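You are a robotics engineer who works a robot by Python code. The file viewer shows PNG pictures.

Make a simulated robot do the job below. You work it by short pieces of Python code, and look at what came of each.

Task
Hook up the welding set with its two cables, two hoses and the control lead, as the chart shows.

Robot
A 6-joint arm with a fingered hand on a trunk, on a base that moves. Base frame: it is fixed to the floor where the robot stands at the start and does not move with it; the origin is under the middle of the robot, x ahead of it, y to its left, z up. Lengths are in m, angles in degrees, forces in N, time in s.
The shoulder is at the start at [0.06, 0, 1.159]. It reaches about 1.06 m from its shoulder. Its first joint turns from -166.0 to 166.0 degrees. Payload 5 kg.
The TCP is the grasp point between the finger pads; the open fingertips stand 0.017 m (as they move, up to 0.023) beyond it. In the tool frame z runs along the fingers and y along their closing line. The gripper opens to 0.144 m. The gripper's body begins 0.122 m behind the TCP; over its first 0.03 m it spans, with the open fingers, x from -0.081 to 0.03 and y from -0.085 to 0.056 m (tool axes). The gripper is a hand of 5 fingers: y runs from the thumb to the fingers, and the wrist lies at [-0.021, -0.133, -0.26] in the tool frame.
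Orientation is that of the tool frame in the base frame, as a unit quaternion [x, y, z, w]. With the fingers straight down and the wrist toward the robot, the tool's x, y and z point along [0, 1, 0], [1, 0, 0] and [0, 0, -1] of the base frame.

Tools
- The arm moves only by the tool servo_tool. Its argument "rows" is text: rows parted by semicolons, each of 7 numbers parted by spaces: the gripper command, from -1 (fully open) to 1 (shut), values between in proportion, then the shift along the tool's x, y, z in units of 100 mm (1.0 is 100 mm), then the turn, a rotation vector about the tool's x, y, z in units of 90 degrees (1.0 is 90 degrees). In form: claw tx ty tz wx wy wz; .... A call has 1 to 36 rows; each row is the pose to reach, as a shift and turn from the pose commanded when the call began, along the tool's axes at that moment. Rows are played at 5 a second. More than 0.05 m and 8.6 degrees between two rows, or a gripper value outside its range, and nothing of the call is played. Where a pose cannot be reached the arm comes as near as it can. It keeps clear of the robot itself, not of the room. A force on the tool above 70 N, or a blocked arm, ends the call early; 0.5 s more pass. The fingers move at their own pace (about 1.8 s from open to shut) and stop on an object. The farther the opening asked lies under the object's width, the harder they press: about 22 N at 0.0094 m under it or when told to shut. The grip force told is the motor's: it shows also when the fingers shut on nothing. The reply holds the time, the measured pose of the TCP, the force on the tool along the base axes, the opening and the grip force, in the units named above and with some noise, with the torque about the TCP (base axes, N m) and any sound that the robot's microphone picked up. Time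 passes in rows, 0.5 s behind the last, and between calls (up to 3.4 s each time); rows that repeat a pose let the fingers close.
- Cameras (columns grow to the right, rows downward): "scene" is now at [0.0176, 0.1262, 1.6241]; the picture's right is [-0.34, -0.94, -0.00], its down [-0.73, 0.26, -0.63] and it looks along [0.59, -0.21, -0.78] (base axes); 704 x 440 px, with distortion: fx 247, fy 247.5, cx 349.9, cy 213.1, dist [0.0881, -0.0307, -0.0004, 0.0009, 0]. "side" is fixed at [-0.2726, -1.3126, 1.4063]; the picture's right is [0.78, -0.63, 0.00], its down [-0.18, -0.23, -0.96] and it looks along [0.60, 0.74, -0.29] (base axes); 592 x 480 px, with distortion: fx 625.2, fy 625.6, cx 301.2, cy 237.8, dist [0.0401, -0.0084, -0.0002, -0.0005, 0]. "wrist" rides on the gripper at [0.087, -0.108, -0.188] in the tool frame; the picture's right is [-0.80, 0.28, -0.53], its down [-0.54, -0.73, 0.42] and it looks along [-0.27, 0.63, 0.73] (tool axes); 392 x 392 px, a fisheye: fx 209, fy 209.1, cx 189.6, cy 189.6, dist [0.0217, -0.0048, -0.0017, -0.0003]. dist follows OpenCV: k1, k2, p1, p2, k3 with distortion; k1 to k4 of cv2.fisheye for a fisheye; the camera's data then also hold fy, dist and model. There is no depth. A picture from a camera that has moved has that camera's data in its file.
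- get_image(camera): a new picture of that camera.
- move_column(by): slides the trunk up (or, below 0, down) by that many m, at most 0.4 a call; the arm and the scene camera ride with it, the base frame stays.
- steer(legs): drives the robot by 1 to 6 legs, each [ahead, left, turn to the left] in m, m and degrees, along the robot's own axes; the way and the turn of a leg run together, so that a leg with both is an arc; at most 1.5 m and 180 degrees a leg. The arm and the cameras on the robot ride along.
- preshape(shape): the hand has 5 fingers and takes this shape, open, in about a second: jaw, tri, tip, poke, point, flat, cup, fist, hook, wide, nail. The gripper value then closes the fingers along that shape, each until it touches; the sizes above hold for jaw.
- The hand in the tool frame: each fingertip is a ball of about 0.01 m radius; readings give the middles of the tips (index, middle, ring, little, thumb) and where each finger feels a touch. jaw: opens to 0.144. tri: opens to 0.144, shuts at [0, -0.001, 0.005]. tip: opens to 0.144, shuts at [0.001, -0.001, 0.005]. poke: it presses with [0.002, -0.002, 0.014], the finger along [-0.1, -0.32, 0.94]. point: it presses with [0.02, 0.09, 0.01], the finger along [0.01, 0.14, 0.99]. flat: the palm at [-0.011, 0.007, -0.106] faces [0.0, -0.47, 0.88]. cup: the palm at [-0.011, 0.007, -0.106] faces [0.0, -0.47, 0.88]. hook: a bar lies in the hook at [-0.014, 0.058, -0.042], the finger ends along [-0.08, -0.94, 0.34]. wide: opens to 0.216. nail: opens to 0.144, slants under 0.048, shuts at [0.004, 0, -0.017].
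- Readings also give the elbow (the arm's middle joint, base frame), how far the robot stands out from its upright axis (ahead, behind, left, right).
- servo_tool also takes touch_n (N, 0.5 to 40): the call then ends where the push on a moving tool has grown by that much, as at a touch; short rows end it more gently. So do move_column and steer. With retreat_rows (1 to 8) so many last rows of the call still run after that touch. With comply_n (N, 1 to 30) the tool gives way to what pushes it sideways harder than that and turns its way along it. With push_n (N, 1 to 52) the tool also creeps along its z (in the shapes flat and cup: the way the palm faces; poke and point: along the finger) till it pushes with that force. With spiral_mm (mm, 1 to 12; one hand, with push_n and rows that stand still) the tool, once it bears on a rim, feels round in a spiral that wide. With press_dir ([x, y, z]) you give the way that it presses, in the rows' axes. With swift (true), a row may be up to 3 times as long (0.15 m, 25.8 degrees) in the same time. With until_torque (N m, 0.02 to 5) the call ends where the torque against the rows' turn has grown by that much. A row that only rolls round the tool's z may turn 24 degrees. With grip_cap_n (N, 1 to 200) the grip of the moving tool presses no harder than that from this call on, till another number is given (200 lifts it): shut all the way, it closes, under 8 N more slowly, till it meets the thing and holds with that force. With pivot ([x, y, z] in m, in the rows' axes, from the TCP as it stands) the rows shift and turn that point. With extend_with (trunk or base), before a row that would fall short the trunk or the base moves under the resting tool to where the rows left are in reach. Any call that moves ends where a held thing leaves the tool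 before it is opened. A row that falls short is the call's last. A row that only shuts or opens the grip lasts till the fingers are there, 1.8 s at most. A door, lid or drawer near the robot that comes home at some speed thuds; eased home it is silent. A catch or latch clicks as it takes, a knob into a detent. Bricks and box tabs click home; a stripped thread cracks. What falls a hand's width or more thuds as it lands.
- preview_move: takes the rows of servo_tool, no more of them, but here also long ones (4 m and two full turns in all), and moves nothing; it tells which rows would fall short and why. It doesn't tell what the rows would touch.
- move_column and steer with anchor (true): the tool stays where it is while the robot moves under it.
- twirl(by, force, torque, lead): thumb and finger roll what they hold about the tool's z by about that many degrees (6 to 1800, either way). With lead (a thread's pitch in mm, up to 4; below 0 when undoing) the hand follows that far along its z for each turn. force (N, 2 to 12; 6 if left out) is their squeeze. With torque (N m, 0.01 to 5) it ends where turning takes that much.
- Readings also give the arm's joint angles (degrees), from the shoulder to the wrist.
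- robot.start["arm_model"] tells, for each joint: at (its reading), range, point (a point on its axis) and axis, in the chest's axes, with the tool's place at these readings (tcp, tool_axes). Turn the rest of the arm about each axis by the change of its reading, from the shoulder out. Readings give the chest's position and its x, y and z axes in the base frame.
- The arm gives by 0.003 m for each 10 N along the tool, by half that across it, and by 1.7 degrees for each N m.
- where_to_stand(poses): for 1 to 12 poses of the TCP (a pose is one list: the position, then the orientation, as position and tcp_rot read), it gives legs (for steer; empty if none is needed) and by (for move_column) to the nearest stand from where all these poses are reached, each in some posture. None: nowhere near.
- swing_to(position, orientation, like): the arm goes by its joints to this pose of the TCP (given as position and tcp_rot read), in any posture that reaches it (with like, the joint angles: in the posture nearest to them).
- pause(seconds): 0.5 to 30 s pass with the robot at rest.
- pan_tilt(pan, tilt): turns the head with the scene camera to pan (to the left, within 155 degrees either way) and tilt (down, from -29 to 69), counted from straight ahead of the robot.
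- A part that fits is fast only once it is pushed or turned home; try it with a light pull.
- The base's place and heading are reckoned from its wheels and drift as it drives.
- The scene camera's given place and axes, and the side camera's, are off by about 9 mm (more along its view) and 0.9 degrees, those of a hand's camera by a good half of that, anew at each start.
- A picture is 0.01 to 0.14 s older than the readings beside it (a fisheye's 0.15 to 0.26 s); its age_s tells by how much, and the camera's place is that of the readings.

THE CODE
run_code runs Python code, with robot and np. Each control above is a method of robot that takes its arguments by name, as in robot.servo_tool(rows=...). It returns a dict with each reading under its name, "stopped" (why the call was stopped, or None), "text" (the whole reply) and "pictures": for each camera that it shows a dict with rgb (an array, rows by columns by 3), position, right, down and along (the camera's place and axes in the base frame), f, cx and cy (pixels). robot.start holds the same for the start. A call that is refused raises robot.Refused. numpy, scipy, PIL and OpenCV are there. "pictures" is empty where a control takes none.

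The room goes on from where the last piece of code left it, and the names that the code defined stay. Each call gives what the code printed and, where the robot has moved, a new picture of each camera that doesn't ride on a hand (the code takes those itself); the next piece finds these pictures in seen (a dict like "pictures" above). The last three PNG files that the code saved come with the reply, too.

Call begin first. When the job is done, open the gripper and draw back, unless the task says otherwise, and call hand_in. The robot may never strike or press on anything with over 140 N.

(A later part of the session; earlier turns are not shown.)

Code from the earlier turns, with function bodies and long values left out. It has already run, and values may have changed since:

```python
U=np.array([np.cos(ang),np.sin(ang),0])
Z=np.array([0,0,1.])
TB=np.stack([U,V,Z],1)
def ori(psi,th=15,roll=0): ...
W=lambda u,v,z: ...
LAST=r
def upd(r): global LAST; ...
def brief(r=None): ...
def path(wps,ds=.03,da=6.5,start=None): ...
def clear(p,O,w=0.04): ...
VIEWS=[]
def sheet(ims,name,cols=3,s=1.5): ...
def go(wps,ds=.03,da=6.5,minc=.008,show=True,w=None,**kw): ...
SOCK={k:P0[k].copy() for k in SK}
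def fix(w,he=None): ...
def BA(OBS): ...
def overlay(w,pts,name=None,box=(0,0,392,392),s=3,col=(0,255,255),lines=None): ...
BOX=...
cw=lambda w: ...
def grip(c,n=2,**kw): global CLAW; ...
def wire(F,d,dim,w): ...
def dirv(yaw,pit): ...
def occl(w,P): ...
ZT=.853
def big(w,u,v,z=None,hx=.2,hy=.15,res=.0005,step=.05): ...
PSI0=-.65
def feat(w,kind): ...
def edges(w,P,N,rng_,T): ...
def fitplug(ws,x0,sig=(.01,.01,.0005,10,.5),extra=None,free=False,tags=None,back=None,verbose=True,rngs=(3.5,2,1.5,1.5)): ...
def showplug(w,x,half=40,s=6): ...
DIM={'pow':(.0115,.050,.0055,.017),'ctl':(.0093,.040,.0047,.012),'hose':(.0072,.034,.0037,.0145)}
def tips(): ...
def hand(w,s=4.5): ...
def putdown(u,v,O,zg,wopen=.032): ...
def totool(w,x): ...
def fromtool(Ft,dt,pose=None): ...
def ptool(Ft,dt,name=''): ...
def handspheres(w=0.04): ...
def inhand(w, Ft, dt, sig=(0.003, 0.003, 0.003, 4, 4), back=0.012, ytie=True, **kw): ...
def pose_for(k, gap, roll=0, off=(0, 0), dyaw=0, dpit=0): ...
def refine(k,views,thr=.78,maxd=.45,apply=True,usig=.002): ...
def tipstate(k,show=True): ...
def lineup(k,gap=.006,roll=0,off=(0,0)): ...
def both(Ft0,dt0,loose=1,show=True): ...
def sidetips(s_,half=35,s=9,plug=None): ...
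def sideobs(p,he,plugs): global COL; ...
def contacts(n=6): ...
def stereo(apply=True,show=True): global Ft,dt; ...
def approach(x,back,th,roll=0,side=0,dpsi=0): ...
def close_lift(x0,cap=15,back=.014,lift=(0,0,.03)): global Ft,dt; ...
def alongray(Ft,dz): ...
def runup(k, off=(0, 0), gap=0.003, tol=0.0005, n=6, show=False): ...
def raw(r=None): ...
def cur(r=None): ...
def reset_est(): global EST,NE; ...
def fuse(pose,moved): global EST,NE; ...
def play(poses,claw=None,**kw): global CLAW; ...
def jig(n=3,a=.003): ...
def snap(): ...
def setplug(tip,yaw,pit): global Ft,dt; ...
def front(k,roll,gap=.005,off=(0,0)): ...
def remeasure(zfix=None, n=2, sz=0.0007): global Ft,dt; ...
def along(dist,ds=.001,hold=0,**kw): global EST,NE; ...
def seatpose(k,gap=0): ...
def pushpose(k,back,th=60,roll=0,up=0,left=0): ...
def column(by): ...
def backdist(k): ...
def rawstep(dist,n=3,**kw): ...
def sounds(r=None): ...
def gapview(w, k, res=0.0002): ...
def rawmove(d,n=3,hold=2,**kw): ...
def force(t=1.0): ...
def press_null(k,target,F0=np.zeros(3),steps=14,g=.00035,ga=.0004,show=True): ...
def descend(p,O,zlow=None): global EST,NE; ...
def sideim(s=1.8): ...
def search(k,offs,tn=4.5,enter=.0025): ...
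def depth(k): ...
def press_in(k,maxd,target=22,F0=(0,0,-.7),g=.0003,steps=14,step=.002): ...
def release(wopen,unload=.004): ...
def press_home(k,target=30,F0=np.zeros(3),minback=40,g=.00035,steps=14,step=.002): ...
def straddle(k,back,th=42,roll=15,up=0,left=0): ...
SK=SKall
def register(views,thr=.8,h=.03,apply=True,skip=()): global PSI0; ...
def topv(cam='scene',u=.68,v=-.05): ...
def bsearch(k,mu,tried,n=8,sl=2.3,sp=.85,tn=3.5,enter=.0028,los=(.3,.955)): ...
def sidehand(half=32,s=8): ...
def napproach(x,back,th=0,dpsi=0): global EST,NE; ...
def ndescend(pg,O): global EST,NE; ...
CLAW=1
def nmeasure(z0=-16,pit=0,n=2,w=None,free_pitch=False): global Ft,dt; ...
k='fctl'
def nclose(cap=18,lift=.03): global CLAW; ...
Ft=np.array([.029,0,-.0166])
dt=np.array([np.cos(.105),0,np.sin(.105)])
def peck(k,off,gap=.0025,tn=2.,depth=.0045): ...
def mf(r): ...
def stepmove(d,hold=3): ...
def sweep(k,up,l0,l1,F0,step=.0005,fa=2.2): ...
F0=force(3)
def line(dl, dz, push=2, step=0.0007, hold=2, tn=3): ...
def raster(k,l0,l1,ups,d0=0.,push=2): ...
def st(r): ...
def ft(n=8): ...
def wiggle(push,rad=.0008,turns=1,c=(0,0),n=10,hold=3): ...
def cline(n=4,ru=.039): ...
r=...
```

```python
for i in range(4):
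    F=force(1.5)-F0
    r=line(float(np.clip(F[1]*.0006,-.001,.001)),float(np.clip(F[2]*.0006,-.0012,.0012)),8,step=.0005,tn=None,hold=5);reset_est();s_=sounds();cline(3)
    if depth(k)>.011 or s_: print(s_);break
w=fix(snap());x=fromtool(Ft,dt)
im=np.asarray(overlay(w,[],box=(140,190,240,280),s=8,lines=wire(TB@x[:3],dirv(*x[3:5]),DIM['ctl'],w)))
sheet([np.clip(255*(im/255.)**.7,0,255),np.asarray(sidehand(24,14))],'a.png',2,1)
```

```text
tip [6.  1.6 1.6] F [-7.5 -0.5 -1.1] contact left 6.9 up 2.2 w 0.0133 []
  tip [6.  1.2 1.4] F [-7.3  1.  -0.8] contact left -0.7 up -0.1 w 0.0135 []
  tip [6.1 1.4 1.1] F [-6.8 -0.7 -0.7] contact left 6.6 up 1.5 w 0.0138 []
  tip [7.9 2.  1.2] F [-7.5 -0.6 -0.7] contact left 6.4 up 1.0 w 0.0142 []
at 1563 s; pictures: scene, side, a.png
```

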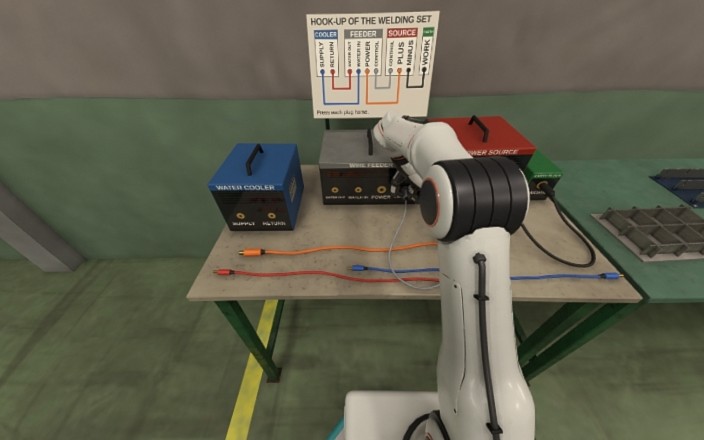

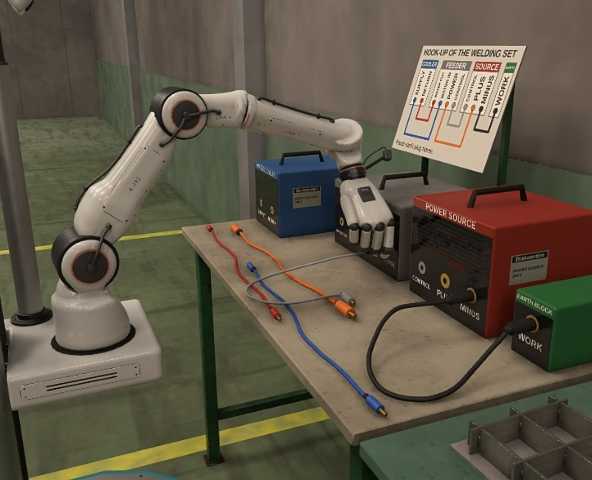

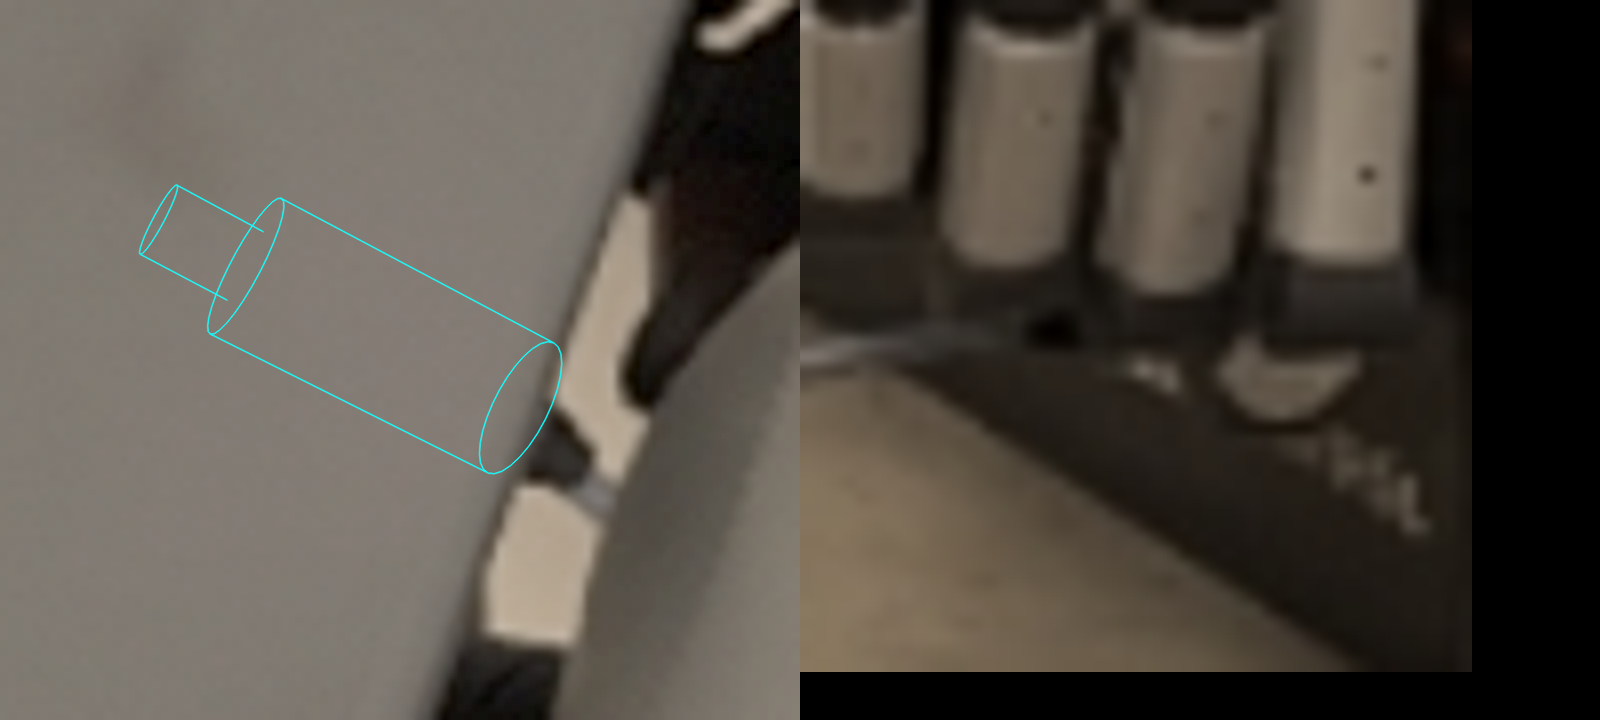

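```python
for push in (10,12,14,16):
    F=force(1.5)-F0
    r=line(float(np.clip(F[1]*.0005,-.0008,.0008)),float(np.clip(F[2]*.0005,-.0008,.0008)),push,step=.0005,tn=None,hold=5);reset_est();s_=sounds();print(push,end='');cline(3)
    if depth(k)>.0145 or s_: print(s_);break
brief();print(clear(*raw(),.02))
```

```text
10  tip [ 6.7 -0.4 -0.2] F [-7.7 -0.1  0.9] contact left -0.9 up -7.1 w 0.0133 []
12  tip [8.2 1.  0.3] F [-11.1  -0.4   0.3] contact left 1.5 up -1.4 w 0.0134 []
14  tip [8.3 0.8 0.5] F [-13.    1.   -0.7] contact left 1.2 up 0.8 w 0.0137 []
16  tip [8.4 1.  0.2] F [-15.1   0.1  -0. ] contact left 3.8 up 0.5 w 0.0144 []
t 1581.5 uvz [ 0.8285 -0.0706  0.9043] psi -2.4 th 6.1 roll 11.9 F [-15.1  -0.2  -0.3] T [-0.01 -0.23 -0.03] w 0.0144 gf 18.4 q [-5.0, 31.6, 0.0, 75.8, -51.7, 85.3, 82.1] stop None
   >> touch: [[0.0032, 0.0086, -0.0172], -, -, -, [0.0039, -0.0097, -0.0181]]
((0.0096, 'feed', 0), 0.0314)
at 1581 s; pictures: scene, side
```

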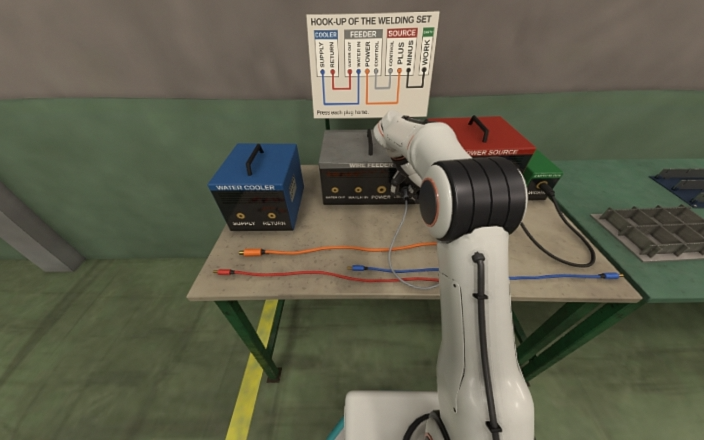

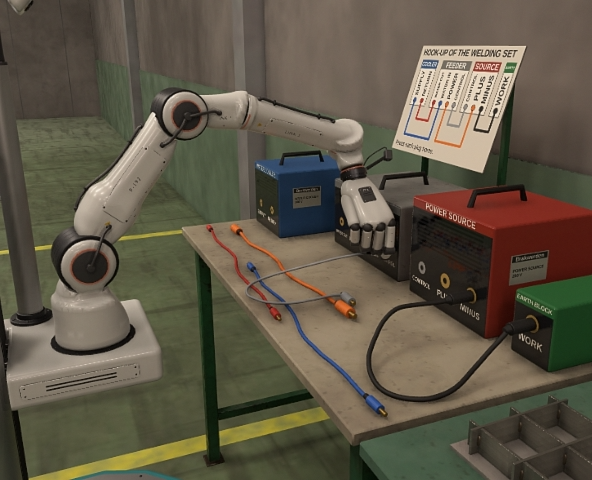

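```python
grip(1,2,grip_cap_n=24)
for push in (18,20,22,24):
    F=force(1.)-F0
    r=line(float(np.clip(F[1]*.0005,-.0008,.0008)),float(np.clip(F[2]*.0005,-.0008,.0008)),push,step=.0005,tn=None,hold=5);reset_est();s_=sounds();print(push,s_,end='');cline(2)
    if depth(k)>.0145 or s_: break
brief();print(clear(*raw(),.02))
```

```text
18 []  tip [10.8  0.4  0.4] F [-15.2  -1.3  -0.2] contact left -0.6 up 0.7 w 0.0135 []
20 []  tip [13.3 -1.6  0.3] F [-15.8  -0.2   0.8] contact left -3.6 up 0.3 w 0.0142 []
22 []  tip [17.7  0.4  1.5] F [-19.5  -0.4  -0.1] contact left -2.1 up 1.3 w 0.0142 []
t 1593.4 uvz [ 0.8379 -0.0712  0.9054] psi -2.8 th 6.1 roll 12.0 F [-19.4  -0.3  -0.5] T [ 0.01 -0.3  -0.18] w 0.0142 gf 22.2 q [-4.9, 33.0, 0.0, 73.6, -51.9, 86.2, 81.4] stop None
   >> touch: [[0.004, 0.0096, -0.0165], -, -, -, [-0.0012, -0.0092, -0.0181]]
((0.0004, 'feed', 0), 0.0324)
at 1593 s; pictures: scene, side
```

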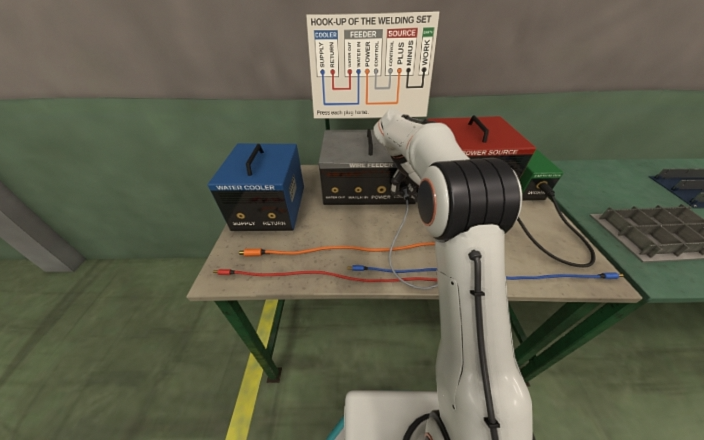

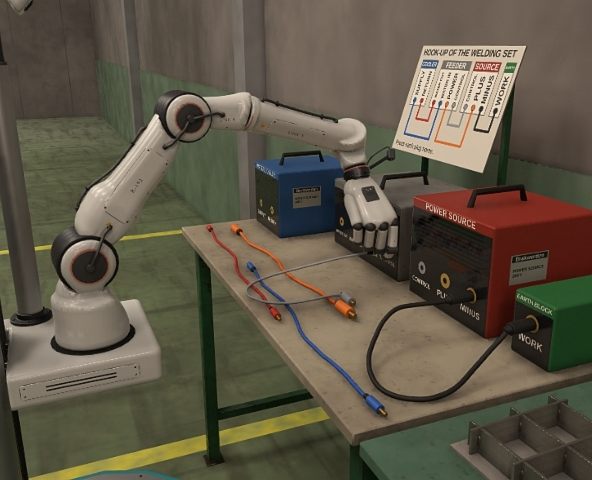

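```python
for i in range(4):
    rawmove((-.0015,0,0));F=force(.5);print(np.round(F,1))
    if F[0]>-3: break
grip(cw(.032),2);brief()
p,O=cur();play(path([(p-O[:,2]*.022-U*.004,O),(p-O[:,2]*.05-U*.04,O)],ds=.006));brief()
upd(robot.preshape(shape='tip'));grip(cw(.026),2,grip_cap_n=16)
p,O=pushpose(k,.075,42,15);go([(p-O[:,2]*.04+Z*.01,O)],ds=.015,da=4);jig(2);w=fix(snap())
sheet([gapview(w,k),np.asarray(overlay(w,[],s=1.5)),np.asarray(sideim(1.6))],'a.png',3,1)
```

```text
[-17.6  -2.3  -0.8]
[-14.1  -1.7  -1.1]
[-8.7 -0.   0.1]
[-7.3 -0.3  0. ]
t 1602.2 uvz [ 0.8349 -0.0715  0.9051] psi -2.3 th 6.0 roll 11.9 F [-0.4 -0.5 -0. ] T [-0.01  0.01  0.  ] w 0.0317 gf 0.1 q [-4.9, 32.5, 0.0, 74.2, -51.9, 86.0, 81.1] stop None
t 1605.0 uvz [ 0.7905 -0.0812  0.9555] psi -2.4 th 6.1 roll 11.9 F [ 0.1  0.4 -0.1] T [0.01 0.   0.01] w 0.0313 gf 0.0 q [-4.2, 23.2, 0.0, 81.2, -52.5, 88.2, 78.6] stop None
t 1610.8 uvz [ 0.7546 -0.0849  0.9653] psi -14.1 th 40.3 roll 15.3 F [ 0.8 -0.5 -0.1] T [-0.01  0.02  0.01] w 0.0265 gf 0.1 q [-6.1, -1.3, 0.0, 121.2, -62.5, 44.5, 139.5] stop None
camera ahead of panel by -0.165, dist 0.307
at 1613 s; pictures: scene, side, a.png
```

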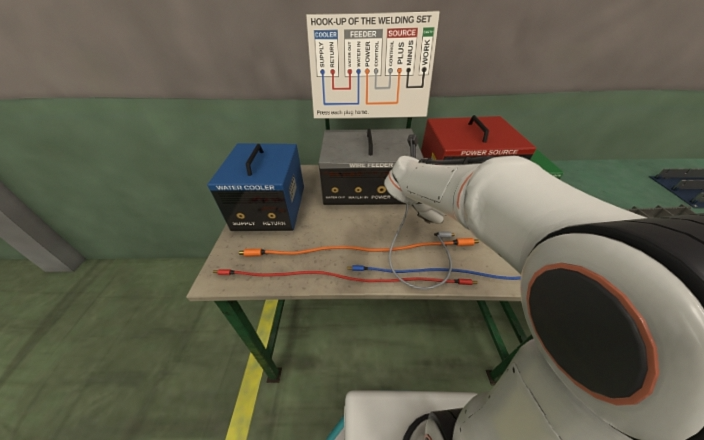

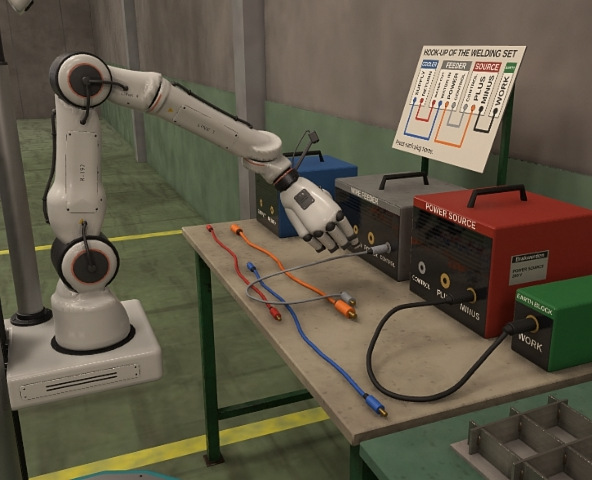

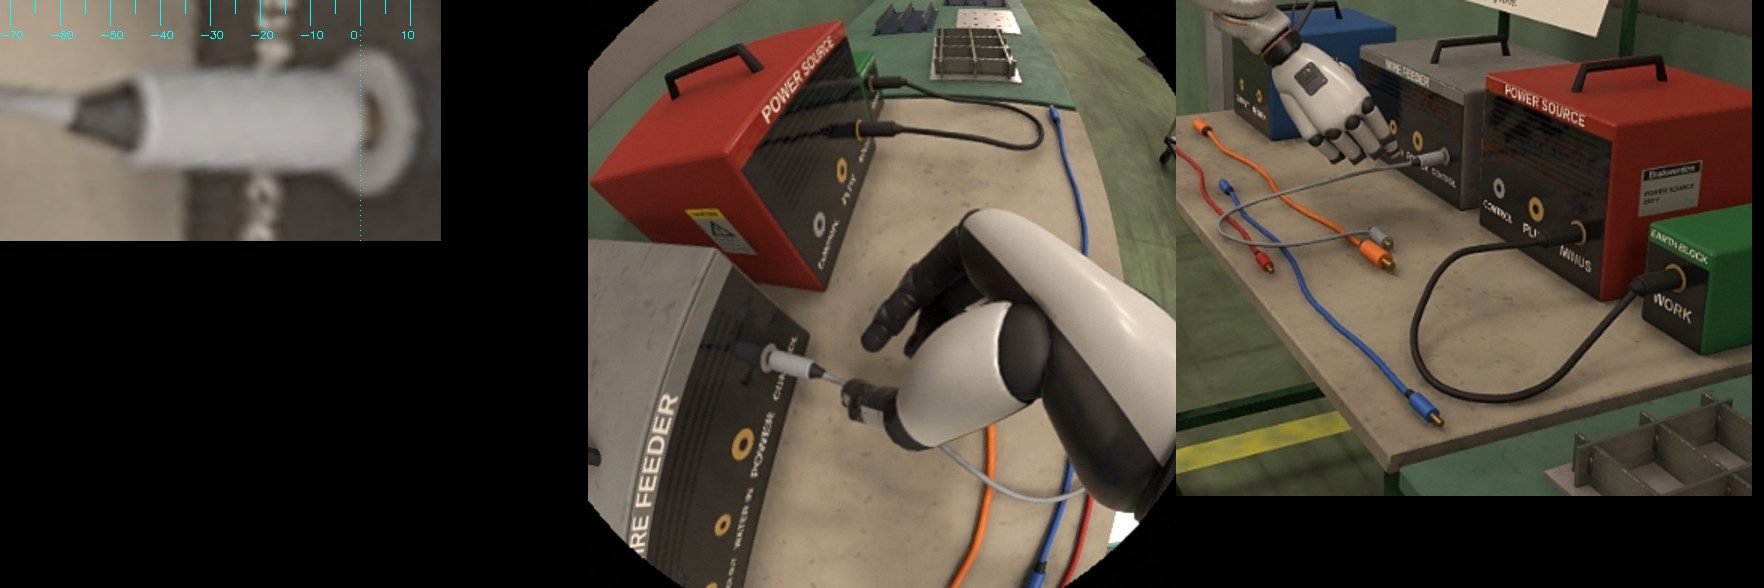

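```python
F0=straddle(k,.055,th=42,roll=15,up=-.001);w0=fix(snap())
grip(1,3,grip_cap_n=16);brief();tips();reset_est();w1=fix(snap())
print(np.round(force()-F0,1))
sheet([np.asarray(hand(w0)),np.asarray(hand(w1))],'a.png',3,1)
```

```text
t 1622.1 uvz [ 0.8025 -0.0767  0.924 ] psi -13.9 th 40.0 roll 15.1 F [0.5 0.2 0.6] T [-0.03  0.01  0.01] w 0.0265 gf 0.1 q [-6.6, 8.9, 0.0, 115.4, -66.2, 42.0, 146.1] stop None
t 1624.7 uvz [ 0.8008 -0.0773  0.9243] psi -14.0 th 39.9 roll 15.1 F [-1.7 -0.1  0.6] T [-0.01  0.02 -0.02] w 0.0001 gf 16.2 q [-6.6, 8.7, 0.0, 115.6, -66.1, 42.1, 146.0] stop None
   >> touch: [[0.011, 0.0068, 0.0132], -, -, -, -]
   tips [[0.0025, 0.0083, 0.0071], [-0.0126, -0.006, -0.0746], [0.0008, -0.0137, 0.0067]]
[-4.6 -0.5  1.3]
at 1626 s; pictures: scene, side, a.png
```

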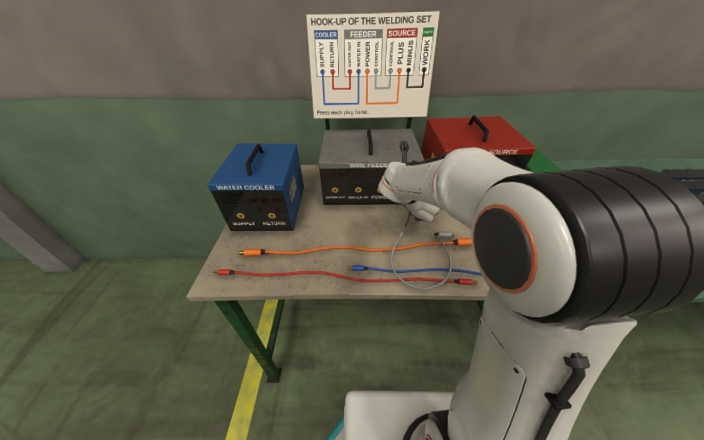

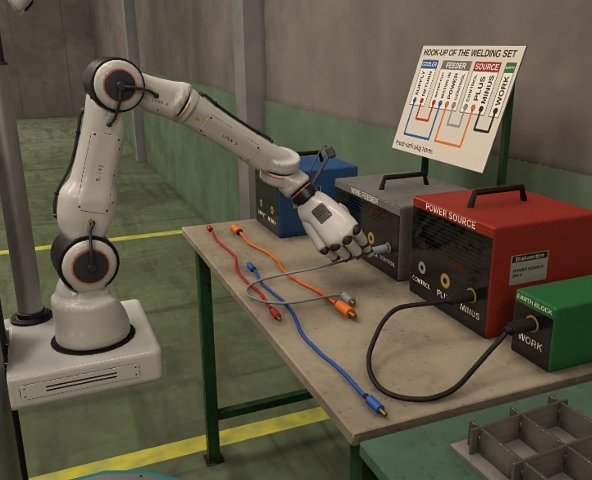

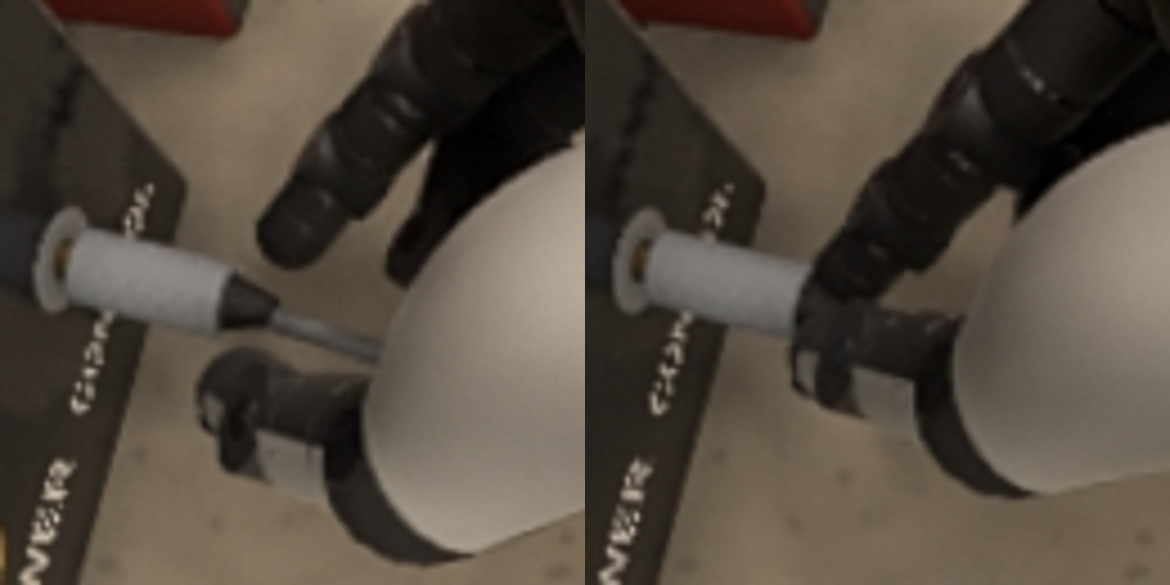

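```python
ok=press_home(k,30,F0,minback=42);print(ok);brief()
w1=fix(snap());sheet([np.asarray(hand(w1)),gapview(w1,k)],'a.png',3,1)
```

```text
F [-4.9 -0.4  0.9] back 56.3 T [0.   0.02 0.  ] w 0.0001 [[9.9, 6.7, 13.3]] []
  F [-6.5  0.4  0.5] back 56.4 T [ 0.03  0.02 -0.02] w 0.0001 [[9.9, 5.6, 12.7]] []
  F [-9.4  1.3  1.8] back 55.6 T [0.04 0.03 0.  ] w 0.0001 [[9.4, 5.9, 12.0]] []
  F [-11.4   0.2   0. ] back 55.4 T [0.   0.06 0.  ] w 0.0001 [[10.0, 7.4, 11.9]] []
  F [-16.3  -0.2   0.9] back 54.8 T [-0.03  0.08 -0.02] w 0.0001 [[9.0, 7.9, 12.2], [9.4, -10.1, 12.1]] []
  F [-18.4   1.    0.5] back 54.8 T [-0.01  0.08  0.03] w 0.0001 [[9.5, 8.0, 11.4], [8.7, -9.5, 10.3]] []
  F [-22.1   1.7   0.2] back 54.4 T [-0.02  0.09  0.02] w 0.0001 [[9.3, 7.6, 11.4], [8.1, -9.0, 11.1]] []
  F [-27.    1.4   0.1] back 53.6 T [-0.01  0.12  0.02] w 0.0001 [[9.1, 9.2, 12.2], [7.2, -9.5, 11.0]] []
  F [-26.9   1.2   0.2] back 52.7 T [-0.02  0.12  0.  ] w 0.0001 [[7.9, 10.8, 12.1], [8.3, -7.4, 9.9]] []
  F [-29.8  -0.8  -0.2] back 50.3 T [-0.02  0.15 -0.04] w 0.0001 [[8.0, 11.5, 11.5], [8.0, -5.5, 10.3]] []
  F [-29.1   0.2   0.3] back 49.1 T [-0.03  0.16 -0.05] w 0.0001 [[5.9, 11.4, 10.8], [7.1, -6.3, 9.6]] []
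  F [-26.6  -2.5   0.5] back 46.4 T [-0.03  0.14 -0.11] w 0.0001 [[6.8, 11.7, 11.7], [6.4, -5.6, 10.0]] []
  F [-29.   -2.    0.4] back 46.3 T [-0.01  0.17 -0.12] w 0.0001 [[6.5, 11.4, 11.6], [6.9, -5.3, 9.0]] []
  F [-26.8  -2.   -0.3] back 42.7 T [-0.03  0.15 -0.11] w 0.0001 [[6.6, 12.1, 12.3], [7.2, -5.2, 8.9]] []
False
t 1655.9 uvz [ 0.816  -0.0812  0.9254] psi -14.0 th 39.7 roll 15.1 F [-28.1  -2.1   1.4] T [-0.05  0.12 -0.1 ] w 0.0001 gf 15.5 q [-6.1, 11.4, 0.0, 112.0, -64.9, 42.8, 143.8] stop None
   >> touch: [[0.0071, 0.0116, 0.0115], -, -, -, [0.0071, -0.0049, 0.0089]]
camera ahead of panel by -0.101, dist 0.243
at 1656 s; pictures: scene, side, a.png
```

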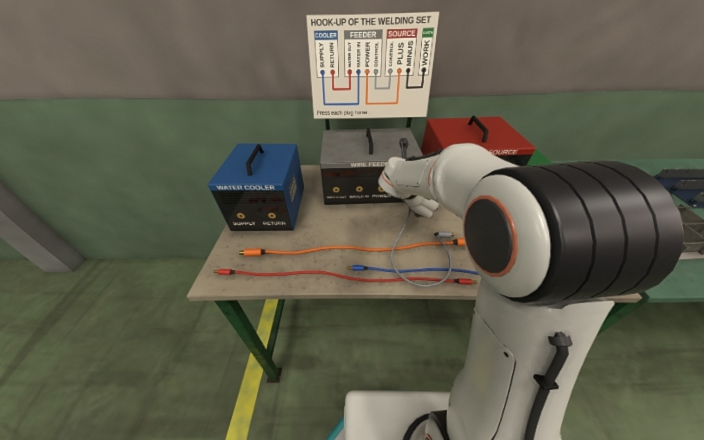

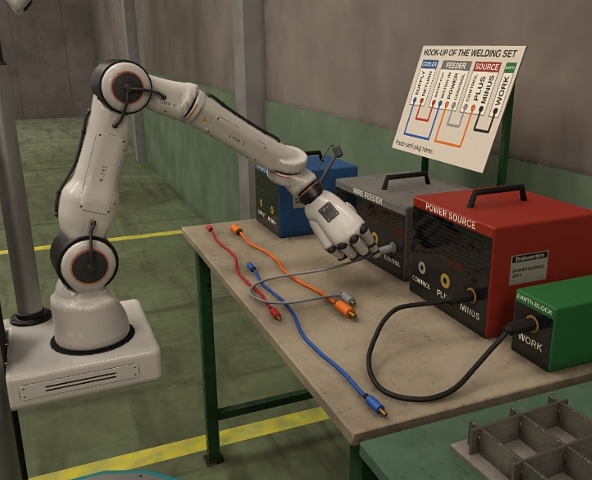

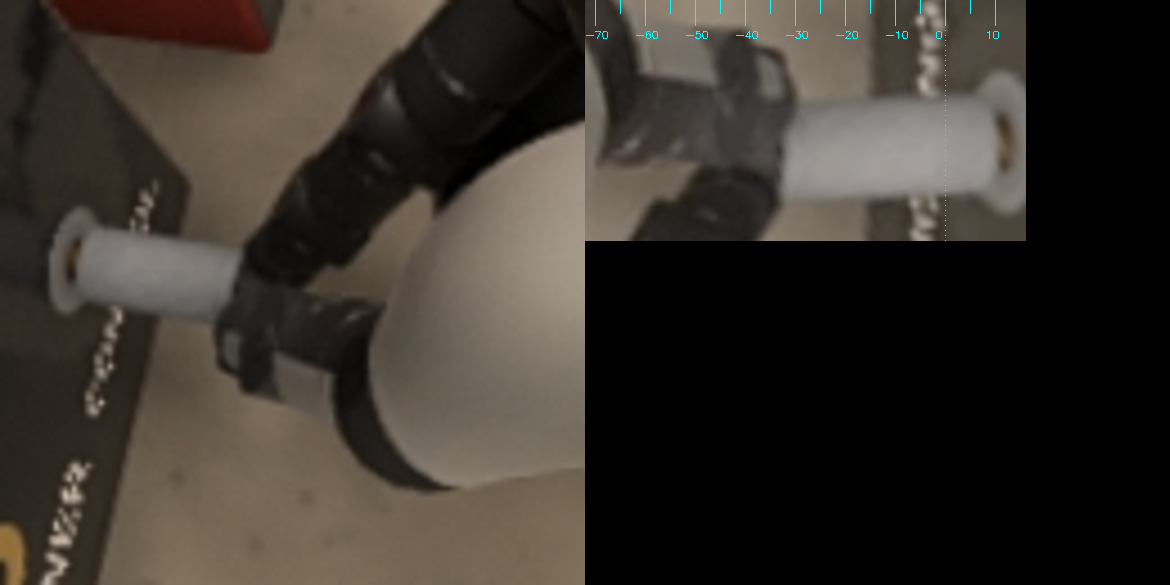

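```python
for i in range(6):
    rawmove((-.003,0,0));F=force(.5);print(np.round(F,1),end=' ')
    if F[0]>-2: break
grip(cw(.026),2);p,O=cur();play(path([(p-O[:,2]*.025-U*.004,O),(p-O[:,2]*.05-U*.02,O)],ds=.006));jig(2);brief()
n1=len(VIEWS);w=fix(snap());g1=gapview(w,k)
go([(W(.72,-.03,.98),ori(0,15,10))],ds=.015,da=4,show=False);jig(2);w2=fix(snap())
go([(W(.68,.06,.97),ori(0,10,10))],ds=.015,da=4,show=False);jig(2);w3=fix(snap())
sheet([big(w2,.85,-.03,z=ZT,hx=.25,hy=.08,res=.0005,step=.02),np.asarray(overlay(w2,[SOCK[s_] for s_ in SK],s=2)),np.asarray(overlay(w3,[SOCK[s_] for s_ in SK],s=2)),g1],'a.png',2,1)
```

```text
[-19.7  -1.6   0.2] [-11.3  -2.4   1.2] [-6.7 -1.7 -0.4] [-2.  -1.8  0.3] [ 2.1 -0.6  0.4] t 1670.7 uvz [ 0.7567 -0.0869  0.9621] psi -13.8 th 40.3 roll 15.2 F [-0.   0.4 -0.2] T [ 0.   -0.01 -0.03] w 0.0259 gf 0.0 q [-5.8, -0.9, 0.0, 121.1, -62.6, 44.0, 139.5] stop None
camera ahead of panel by -0.162, dist 0.304
at 1679 s; pictures: scene, side
```

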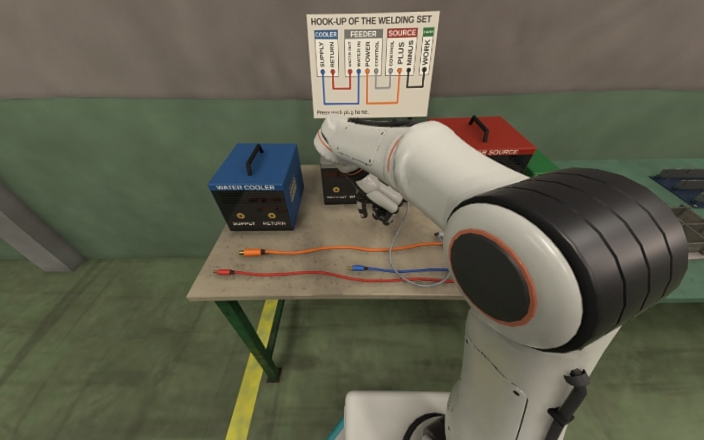

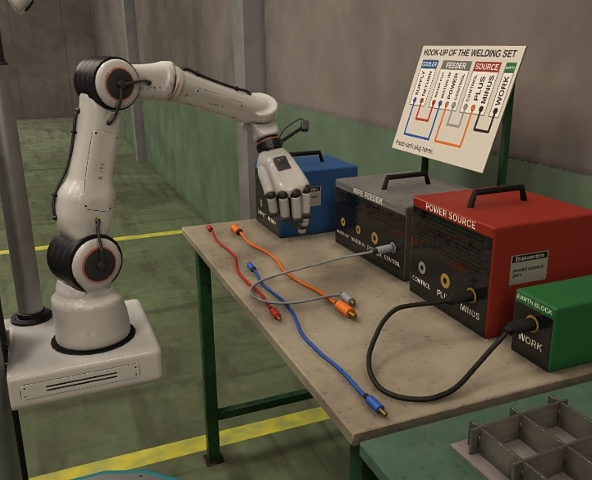

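View /workdir/runs/start0/a.png

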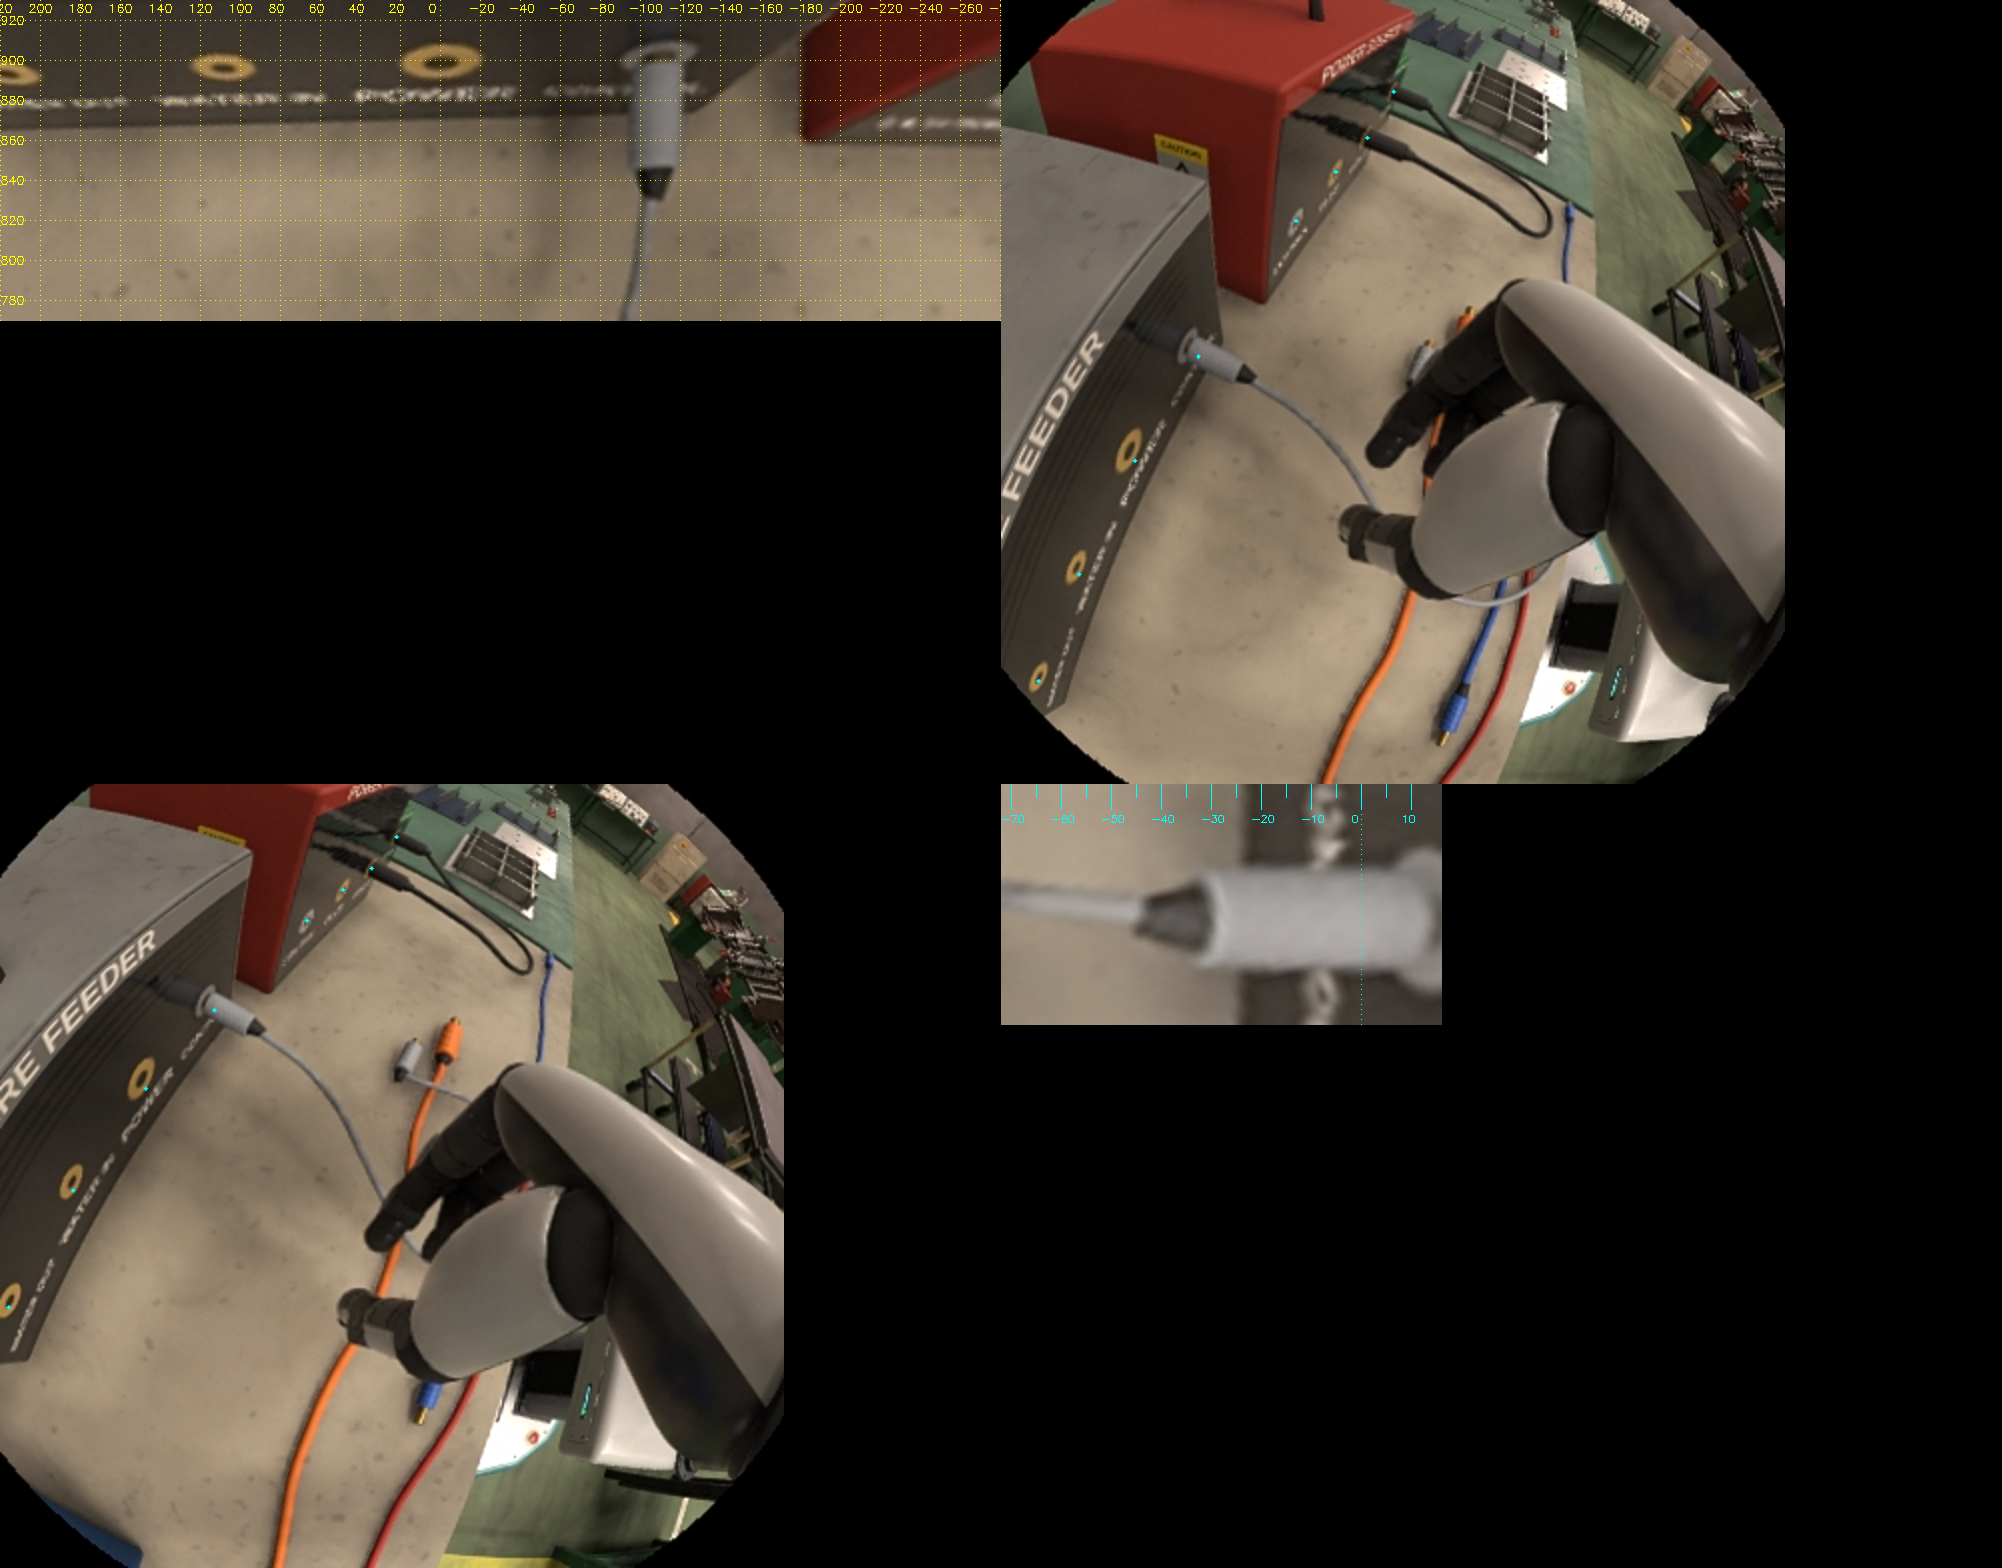

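```python
UNIT={'supply':'cool','return':'cool','wout':'feed','win':'feed','power':'feed','fctl':'feed','sctl':'src','plus':'src','minus':'src','work':'earth'}
PSIU={u_:PSI0 for u_ in ('cool','feed','src','earth')}
def use(kk):
    global k,PSI0
    k=kk;PSI0=PSIU[UNIT[kk]]
def regunit(un,views,skip=(),thr=.78,h=.03):
    global PSI0
    S0=dict(SOCK);B0=dict(BOX);PSI0=PSIU[un]
    register(views,thr=thr,h=h,skip=[s_ for s_ in SK if UNIT[s_]!=un or s_ in skip])
    for s_ in SK:
        if UNIT[s_]!=un: SOCK[s_]=S0[s_]
    for b_ in BOX:
        if not b_.startswith(un): BOX[b_]=B0[b_]
    PSIU[un]=PSI0;print({s_:np.round(SOCK[s_]@TB,4).tolist() for s_ in SK if UNIT[s_]==un},PSI0)
go([(W(.66,.14,.95),ori(0,20,10))],ds=.015,da=4,show=False);jig(2);snap()
go([(W(.72,.06,.94),ori(-10,30,10))],ds=.015,da=4,show=False);jig(2);snap()
go([(W(.70,-.02,.96),ori(10,30,20))],ds=.015,da=4,show=False);jig(2);snap()
regunit('feed',range(n1,len(VIEWS)),skip=['fctl']);regunit('feed',range(n1,len(VIEWS)),skip=['fctl'])
use('fctl')
sheet([gapview(fix(VIEWS[i]),k) for i in range(n1,len(VIEWS))],'a.png',3,1.3)
```

```text
register 14 ['power', 'win', 'wout'] shift mm [ 2.8105 -3.8588  1.2488] deg 1.98 rms 0.48
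{'wout': [0.8647, 0.1774, 0.9247], 'win': [0.8669, 0.0911, 0.9244], 'power': [0.8687, 0.0053, 0.9243], 'fctl': [0.8693, -0.081, 0.9245]} 1.2952364461039692
register 16 ['power', 'win', 'wout'] shift mm [0.1809 0.005  0.0683] deg 0.22 rms 0.49
{'wout': [0.8646, 0.1774, 0.9247], 'win': [0.867, 0.0911, 0.9245], 'power': [0.8691, 0.0053, 0.9244], 'fctl': [0.87, -0.081, 0.9246]} 1.5102683807891992
camera ahead of panel by -0.170, dist 0.308
camera ahead of panel by -0.110, dist 0.314
camera ahead of panel by -0.130, dist 0.353
camera ahead of panel by -0.183, dist 0.416
camera ahead of panel by -0.151, dist 0.346
camera ahead of panel by -0.188, dist 0.333
at 1691 s; pictures: scene, side, a.png
```

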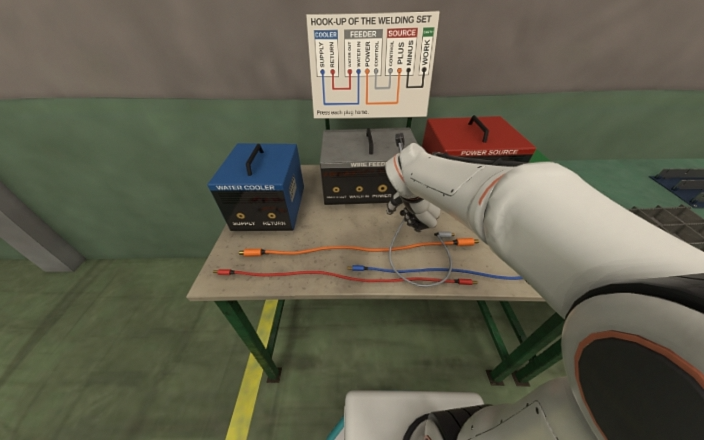

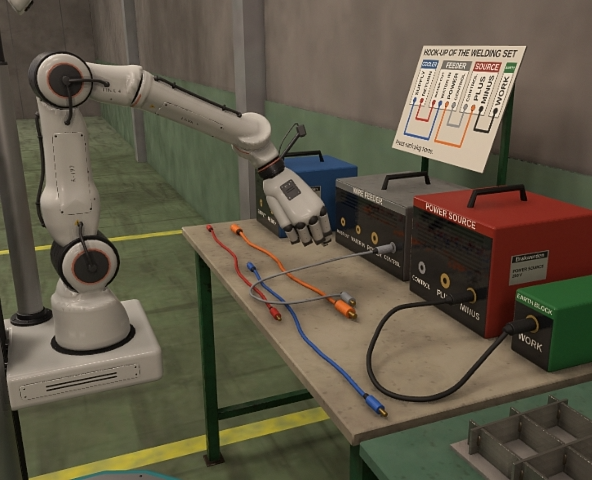

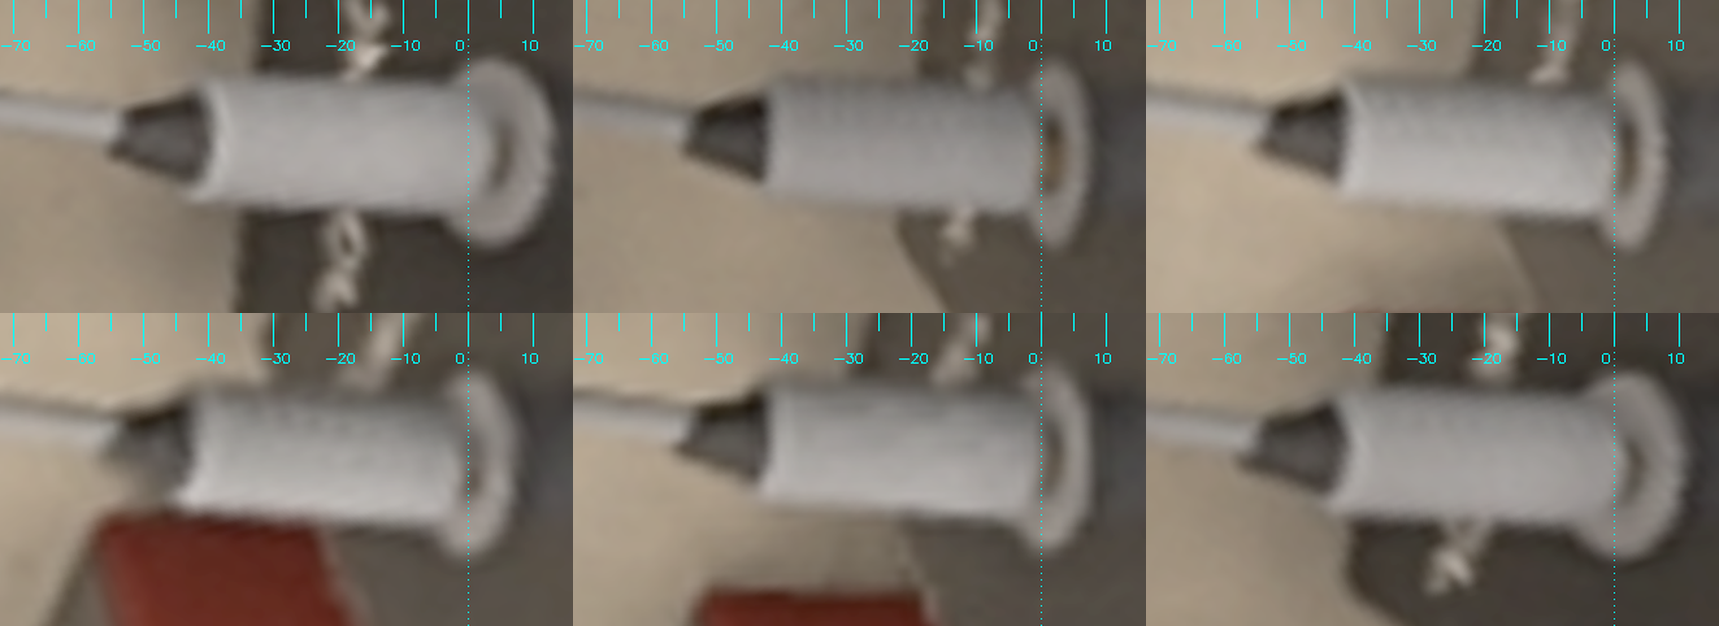

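```python
SOCK['fctl']=W(.8712,-.081,.9235)
for s_ in ('wout','win','power'): SOCK[s_][2]=.9235
grip(cw(.026),2)
F0=straddle(k,.058,th=42,roll=15,up=-.0015,left=-.001)
grip(1,3,grip_cap_n=16);reset_est();brief();tips()
def cline(n=3):
    F=[];T=[];snd=[]
    for i in range(n):
        r=upd(robot.pause(seconds=.5));F.append(mf(r));T.append(np.array(r['torque'])@TB);snd+=sounds()
    F=np.mean(F,0)-F0;T=np.mean(T,0);p=raw()[0]@TB;S=SOCK[k]@TB;ru=S[0]+.003-p[0]
    rz=(T[1]+ru*F[2])/min(F[0],-.5);rv=(ru*F[1]-T[2])/min(F[0],-.5);o=np.array([p[1]+rv-S[1],p[2]+rz-S[2]+.0028])
    print('  tcp-S',np.round((p-S)*1000,1),'F',np.round(F,1),'line at socket: left %.1f up %.1f'%tuple(o*1000),'touch',np.round(np.array([t for t in (LAST.get('touch') or []) if t])*1000).tolist(),snd)
    return o,F,snd
for push in (5,10,15):
    r=line(0,0,push,tn=None,hold=7);reset_est();print(sounds(),end='');cline()
```

```text
t 1702.8 uvz [ 0.8094 -0.0864  0.9258] psi -11.7 th 40.2 roll 15.0 F [ 0.8 -1.3  0.3] T [-0.04 -0.01  0.01] w 0.0258 gf 0.1 q [-4.7, 9.1, 0.0, 115.0, -65.2, 38.9, 143.8] stop None
t 1704.7 uvz [ 0.808  -0.0865  0.9251] psi -11.9 th 40.0 roll 15.1 F [-1.5  0.2  0.5] T [ 0.02 -0.02 -0.01] w 0.0 gf 16.1 q [-4.7, 9.0, 0.0, 115.1, -65.1, 38.9, 143.7] stop None
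   tips [[0.003, 0.0077, 0.0064], [-0.0136, -0.0048, -0.0742], [0.0007, -0.0132, 0.0051]]
[]  tcp-S [-63.1  -5.5   1.7] F [-4.6 -0.2  1.3] line at socket: left -2.0 up -16.3 touch [] []
[]  tcp-S [-63.5  -5.2   1.4] F [-9.   0.   0.8] line at socket: left -2.7 up -7.8 touch [] []
[]  tcp-S [-60.9  -4.1   1.6] F [-14.7   0.3   0. ] line at socket: left -1.3 up -1.8 touch [] []
at 1714 s; pictures: scene, side
```

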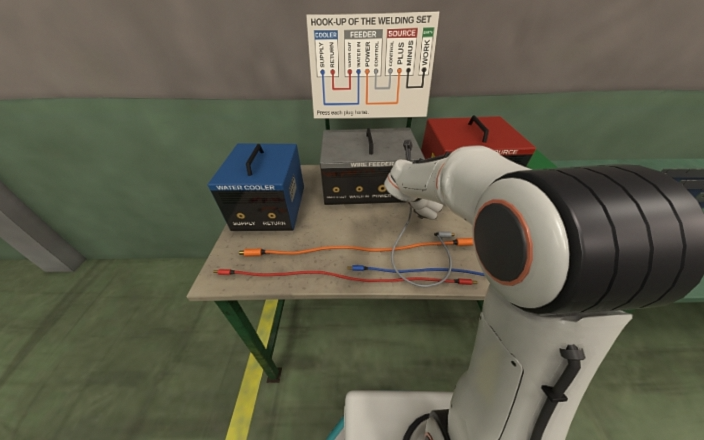

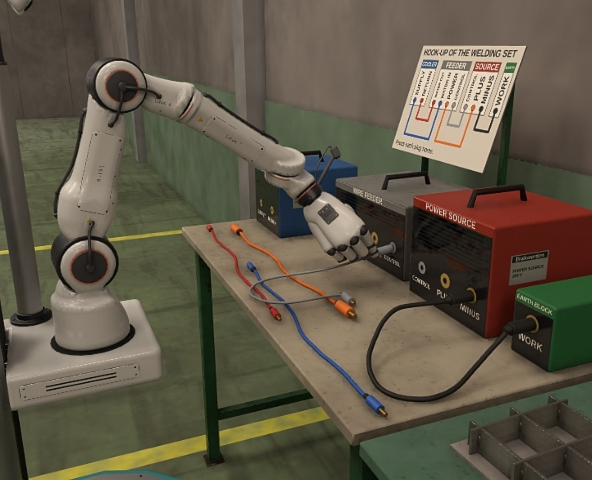

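```python
w1=fix(snap())
def dither(push,rad,n=12,turns=1.,hold=3):
    p,O=cur();nn=dirv(PSI0,0);l=dirv(PSI0+90,0);N=int(n*turns)
    pts=[rad*min(1,(i+1)/3,(N-i)/3)*(l*np.sin(i*2*np.pi/n)+Z*np.cos(i*2*np.pi/n)) for i in range(N)]+[np.zeros(3)]*hold
    rows=';'.join('%.3f %.5f %.5f %.5f 0 0 0'%(CLAW,*(O.T@d*10)) for d in pts)
    r=upd(robot.servo_tool(rows=rows,push_n=push,press_dir=[float(a) for a in O.T@nn]));reset_est();return sounds()
for push,rad in ((19,.0006),(21,.0012)):
    s_=dither(push,rad,turns=1.3);print(push,s_,end='');o,F,s2=cline()
    if s_ or s2: break
w2=fix(snap());sheet([np.asarray(hand(w1)),np.asarray(hand(w2)),gapview(w2,k)],'a.png',3,1)
```

```text
19 []  tcp-S [-58.7  -5.7   0.3] F [-18.   -0.3   0.2] line at socket: left -2.4 up -5.9 touch [] []
21 []  tcp-S [-56.8  -6.    1.1] F [-19.8  -1.1   0.1] line at socket: left 0.3 up -6.5 touch [[9.0, 7.0, 12.0]] []
camera ahead of panel by -0.113, dist 0.248
at 1726 s; pictures: scene, side, a.png
```

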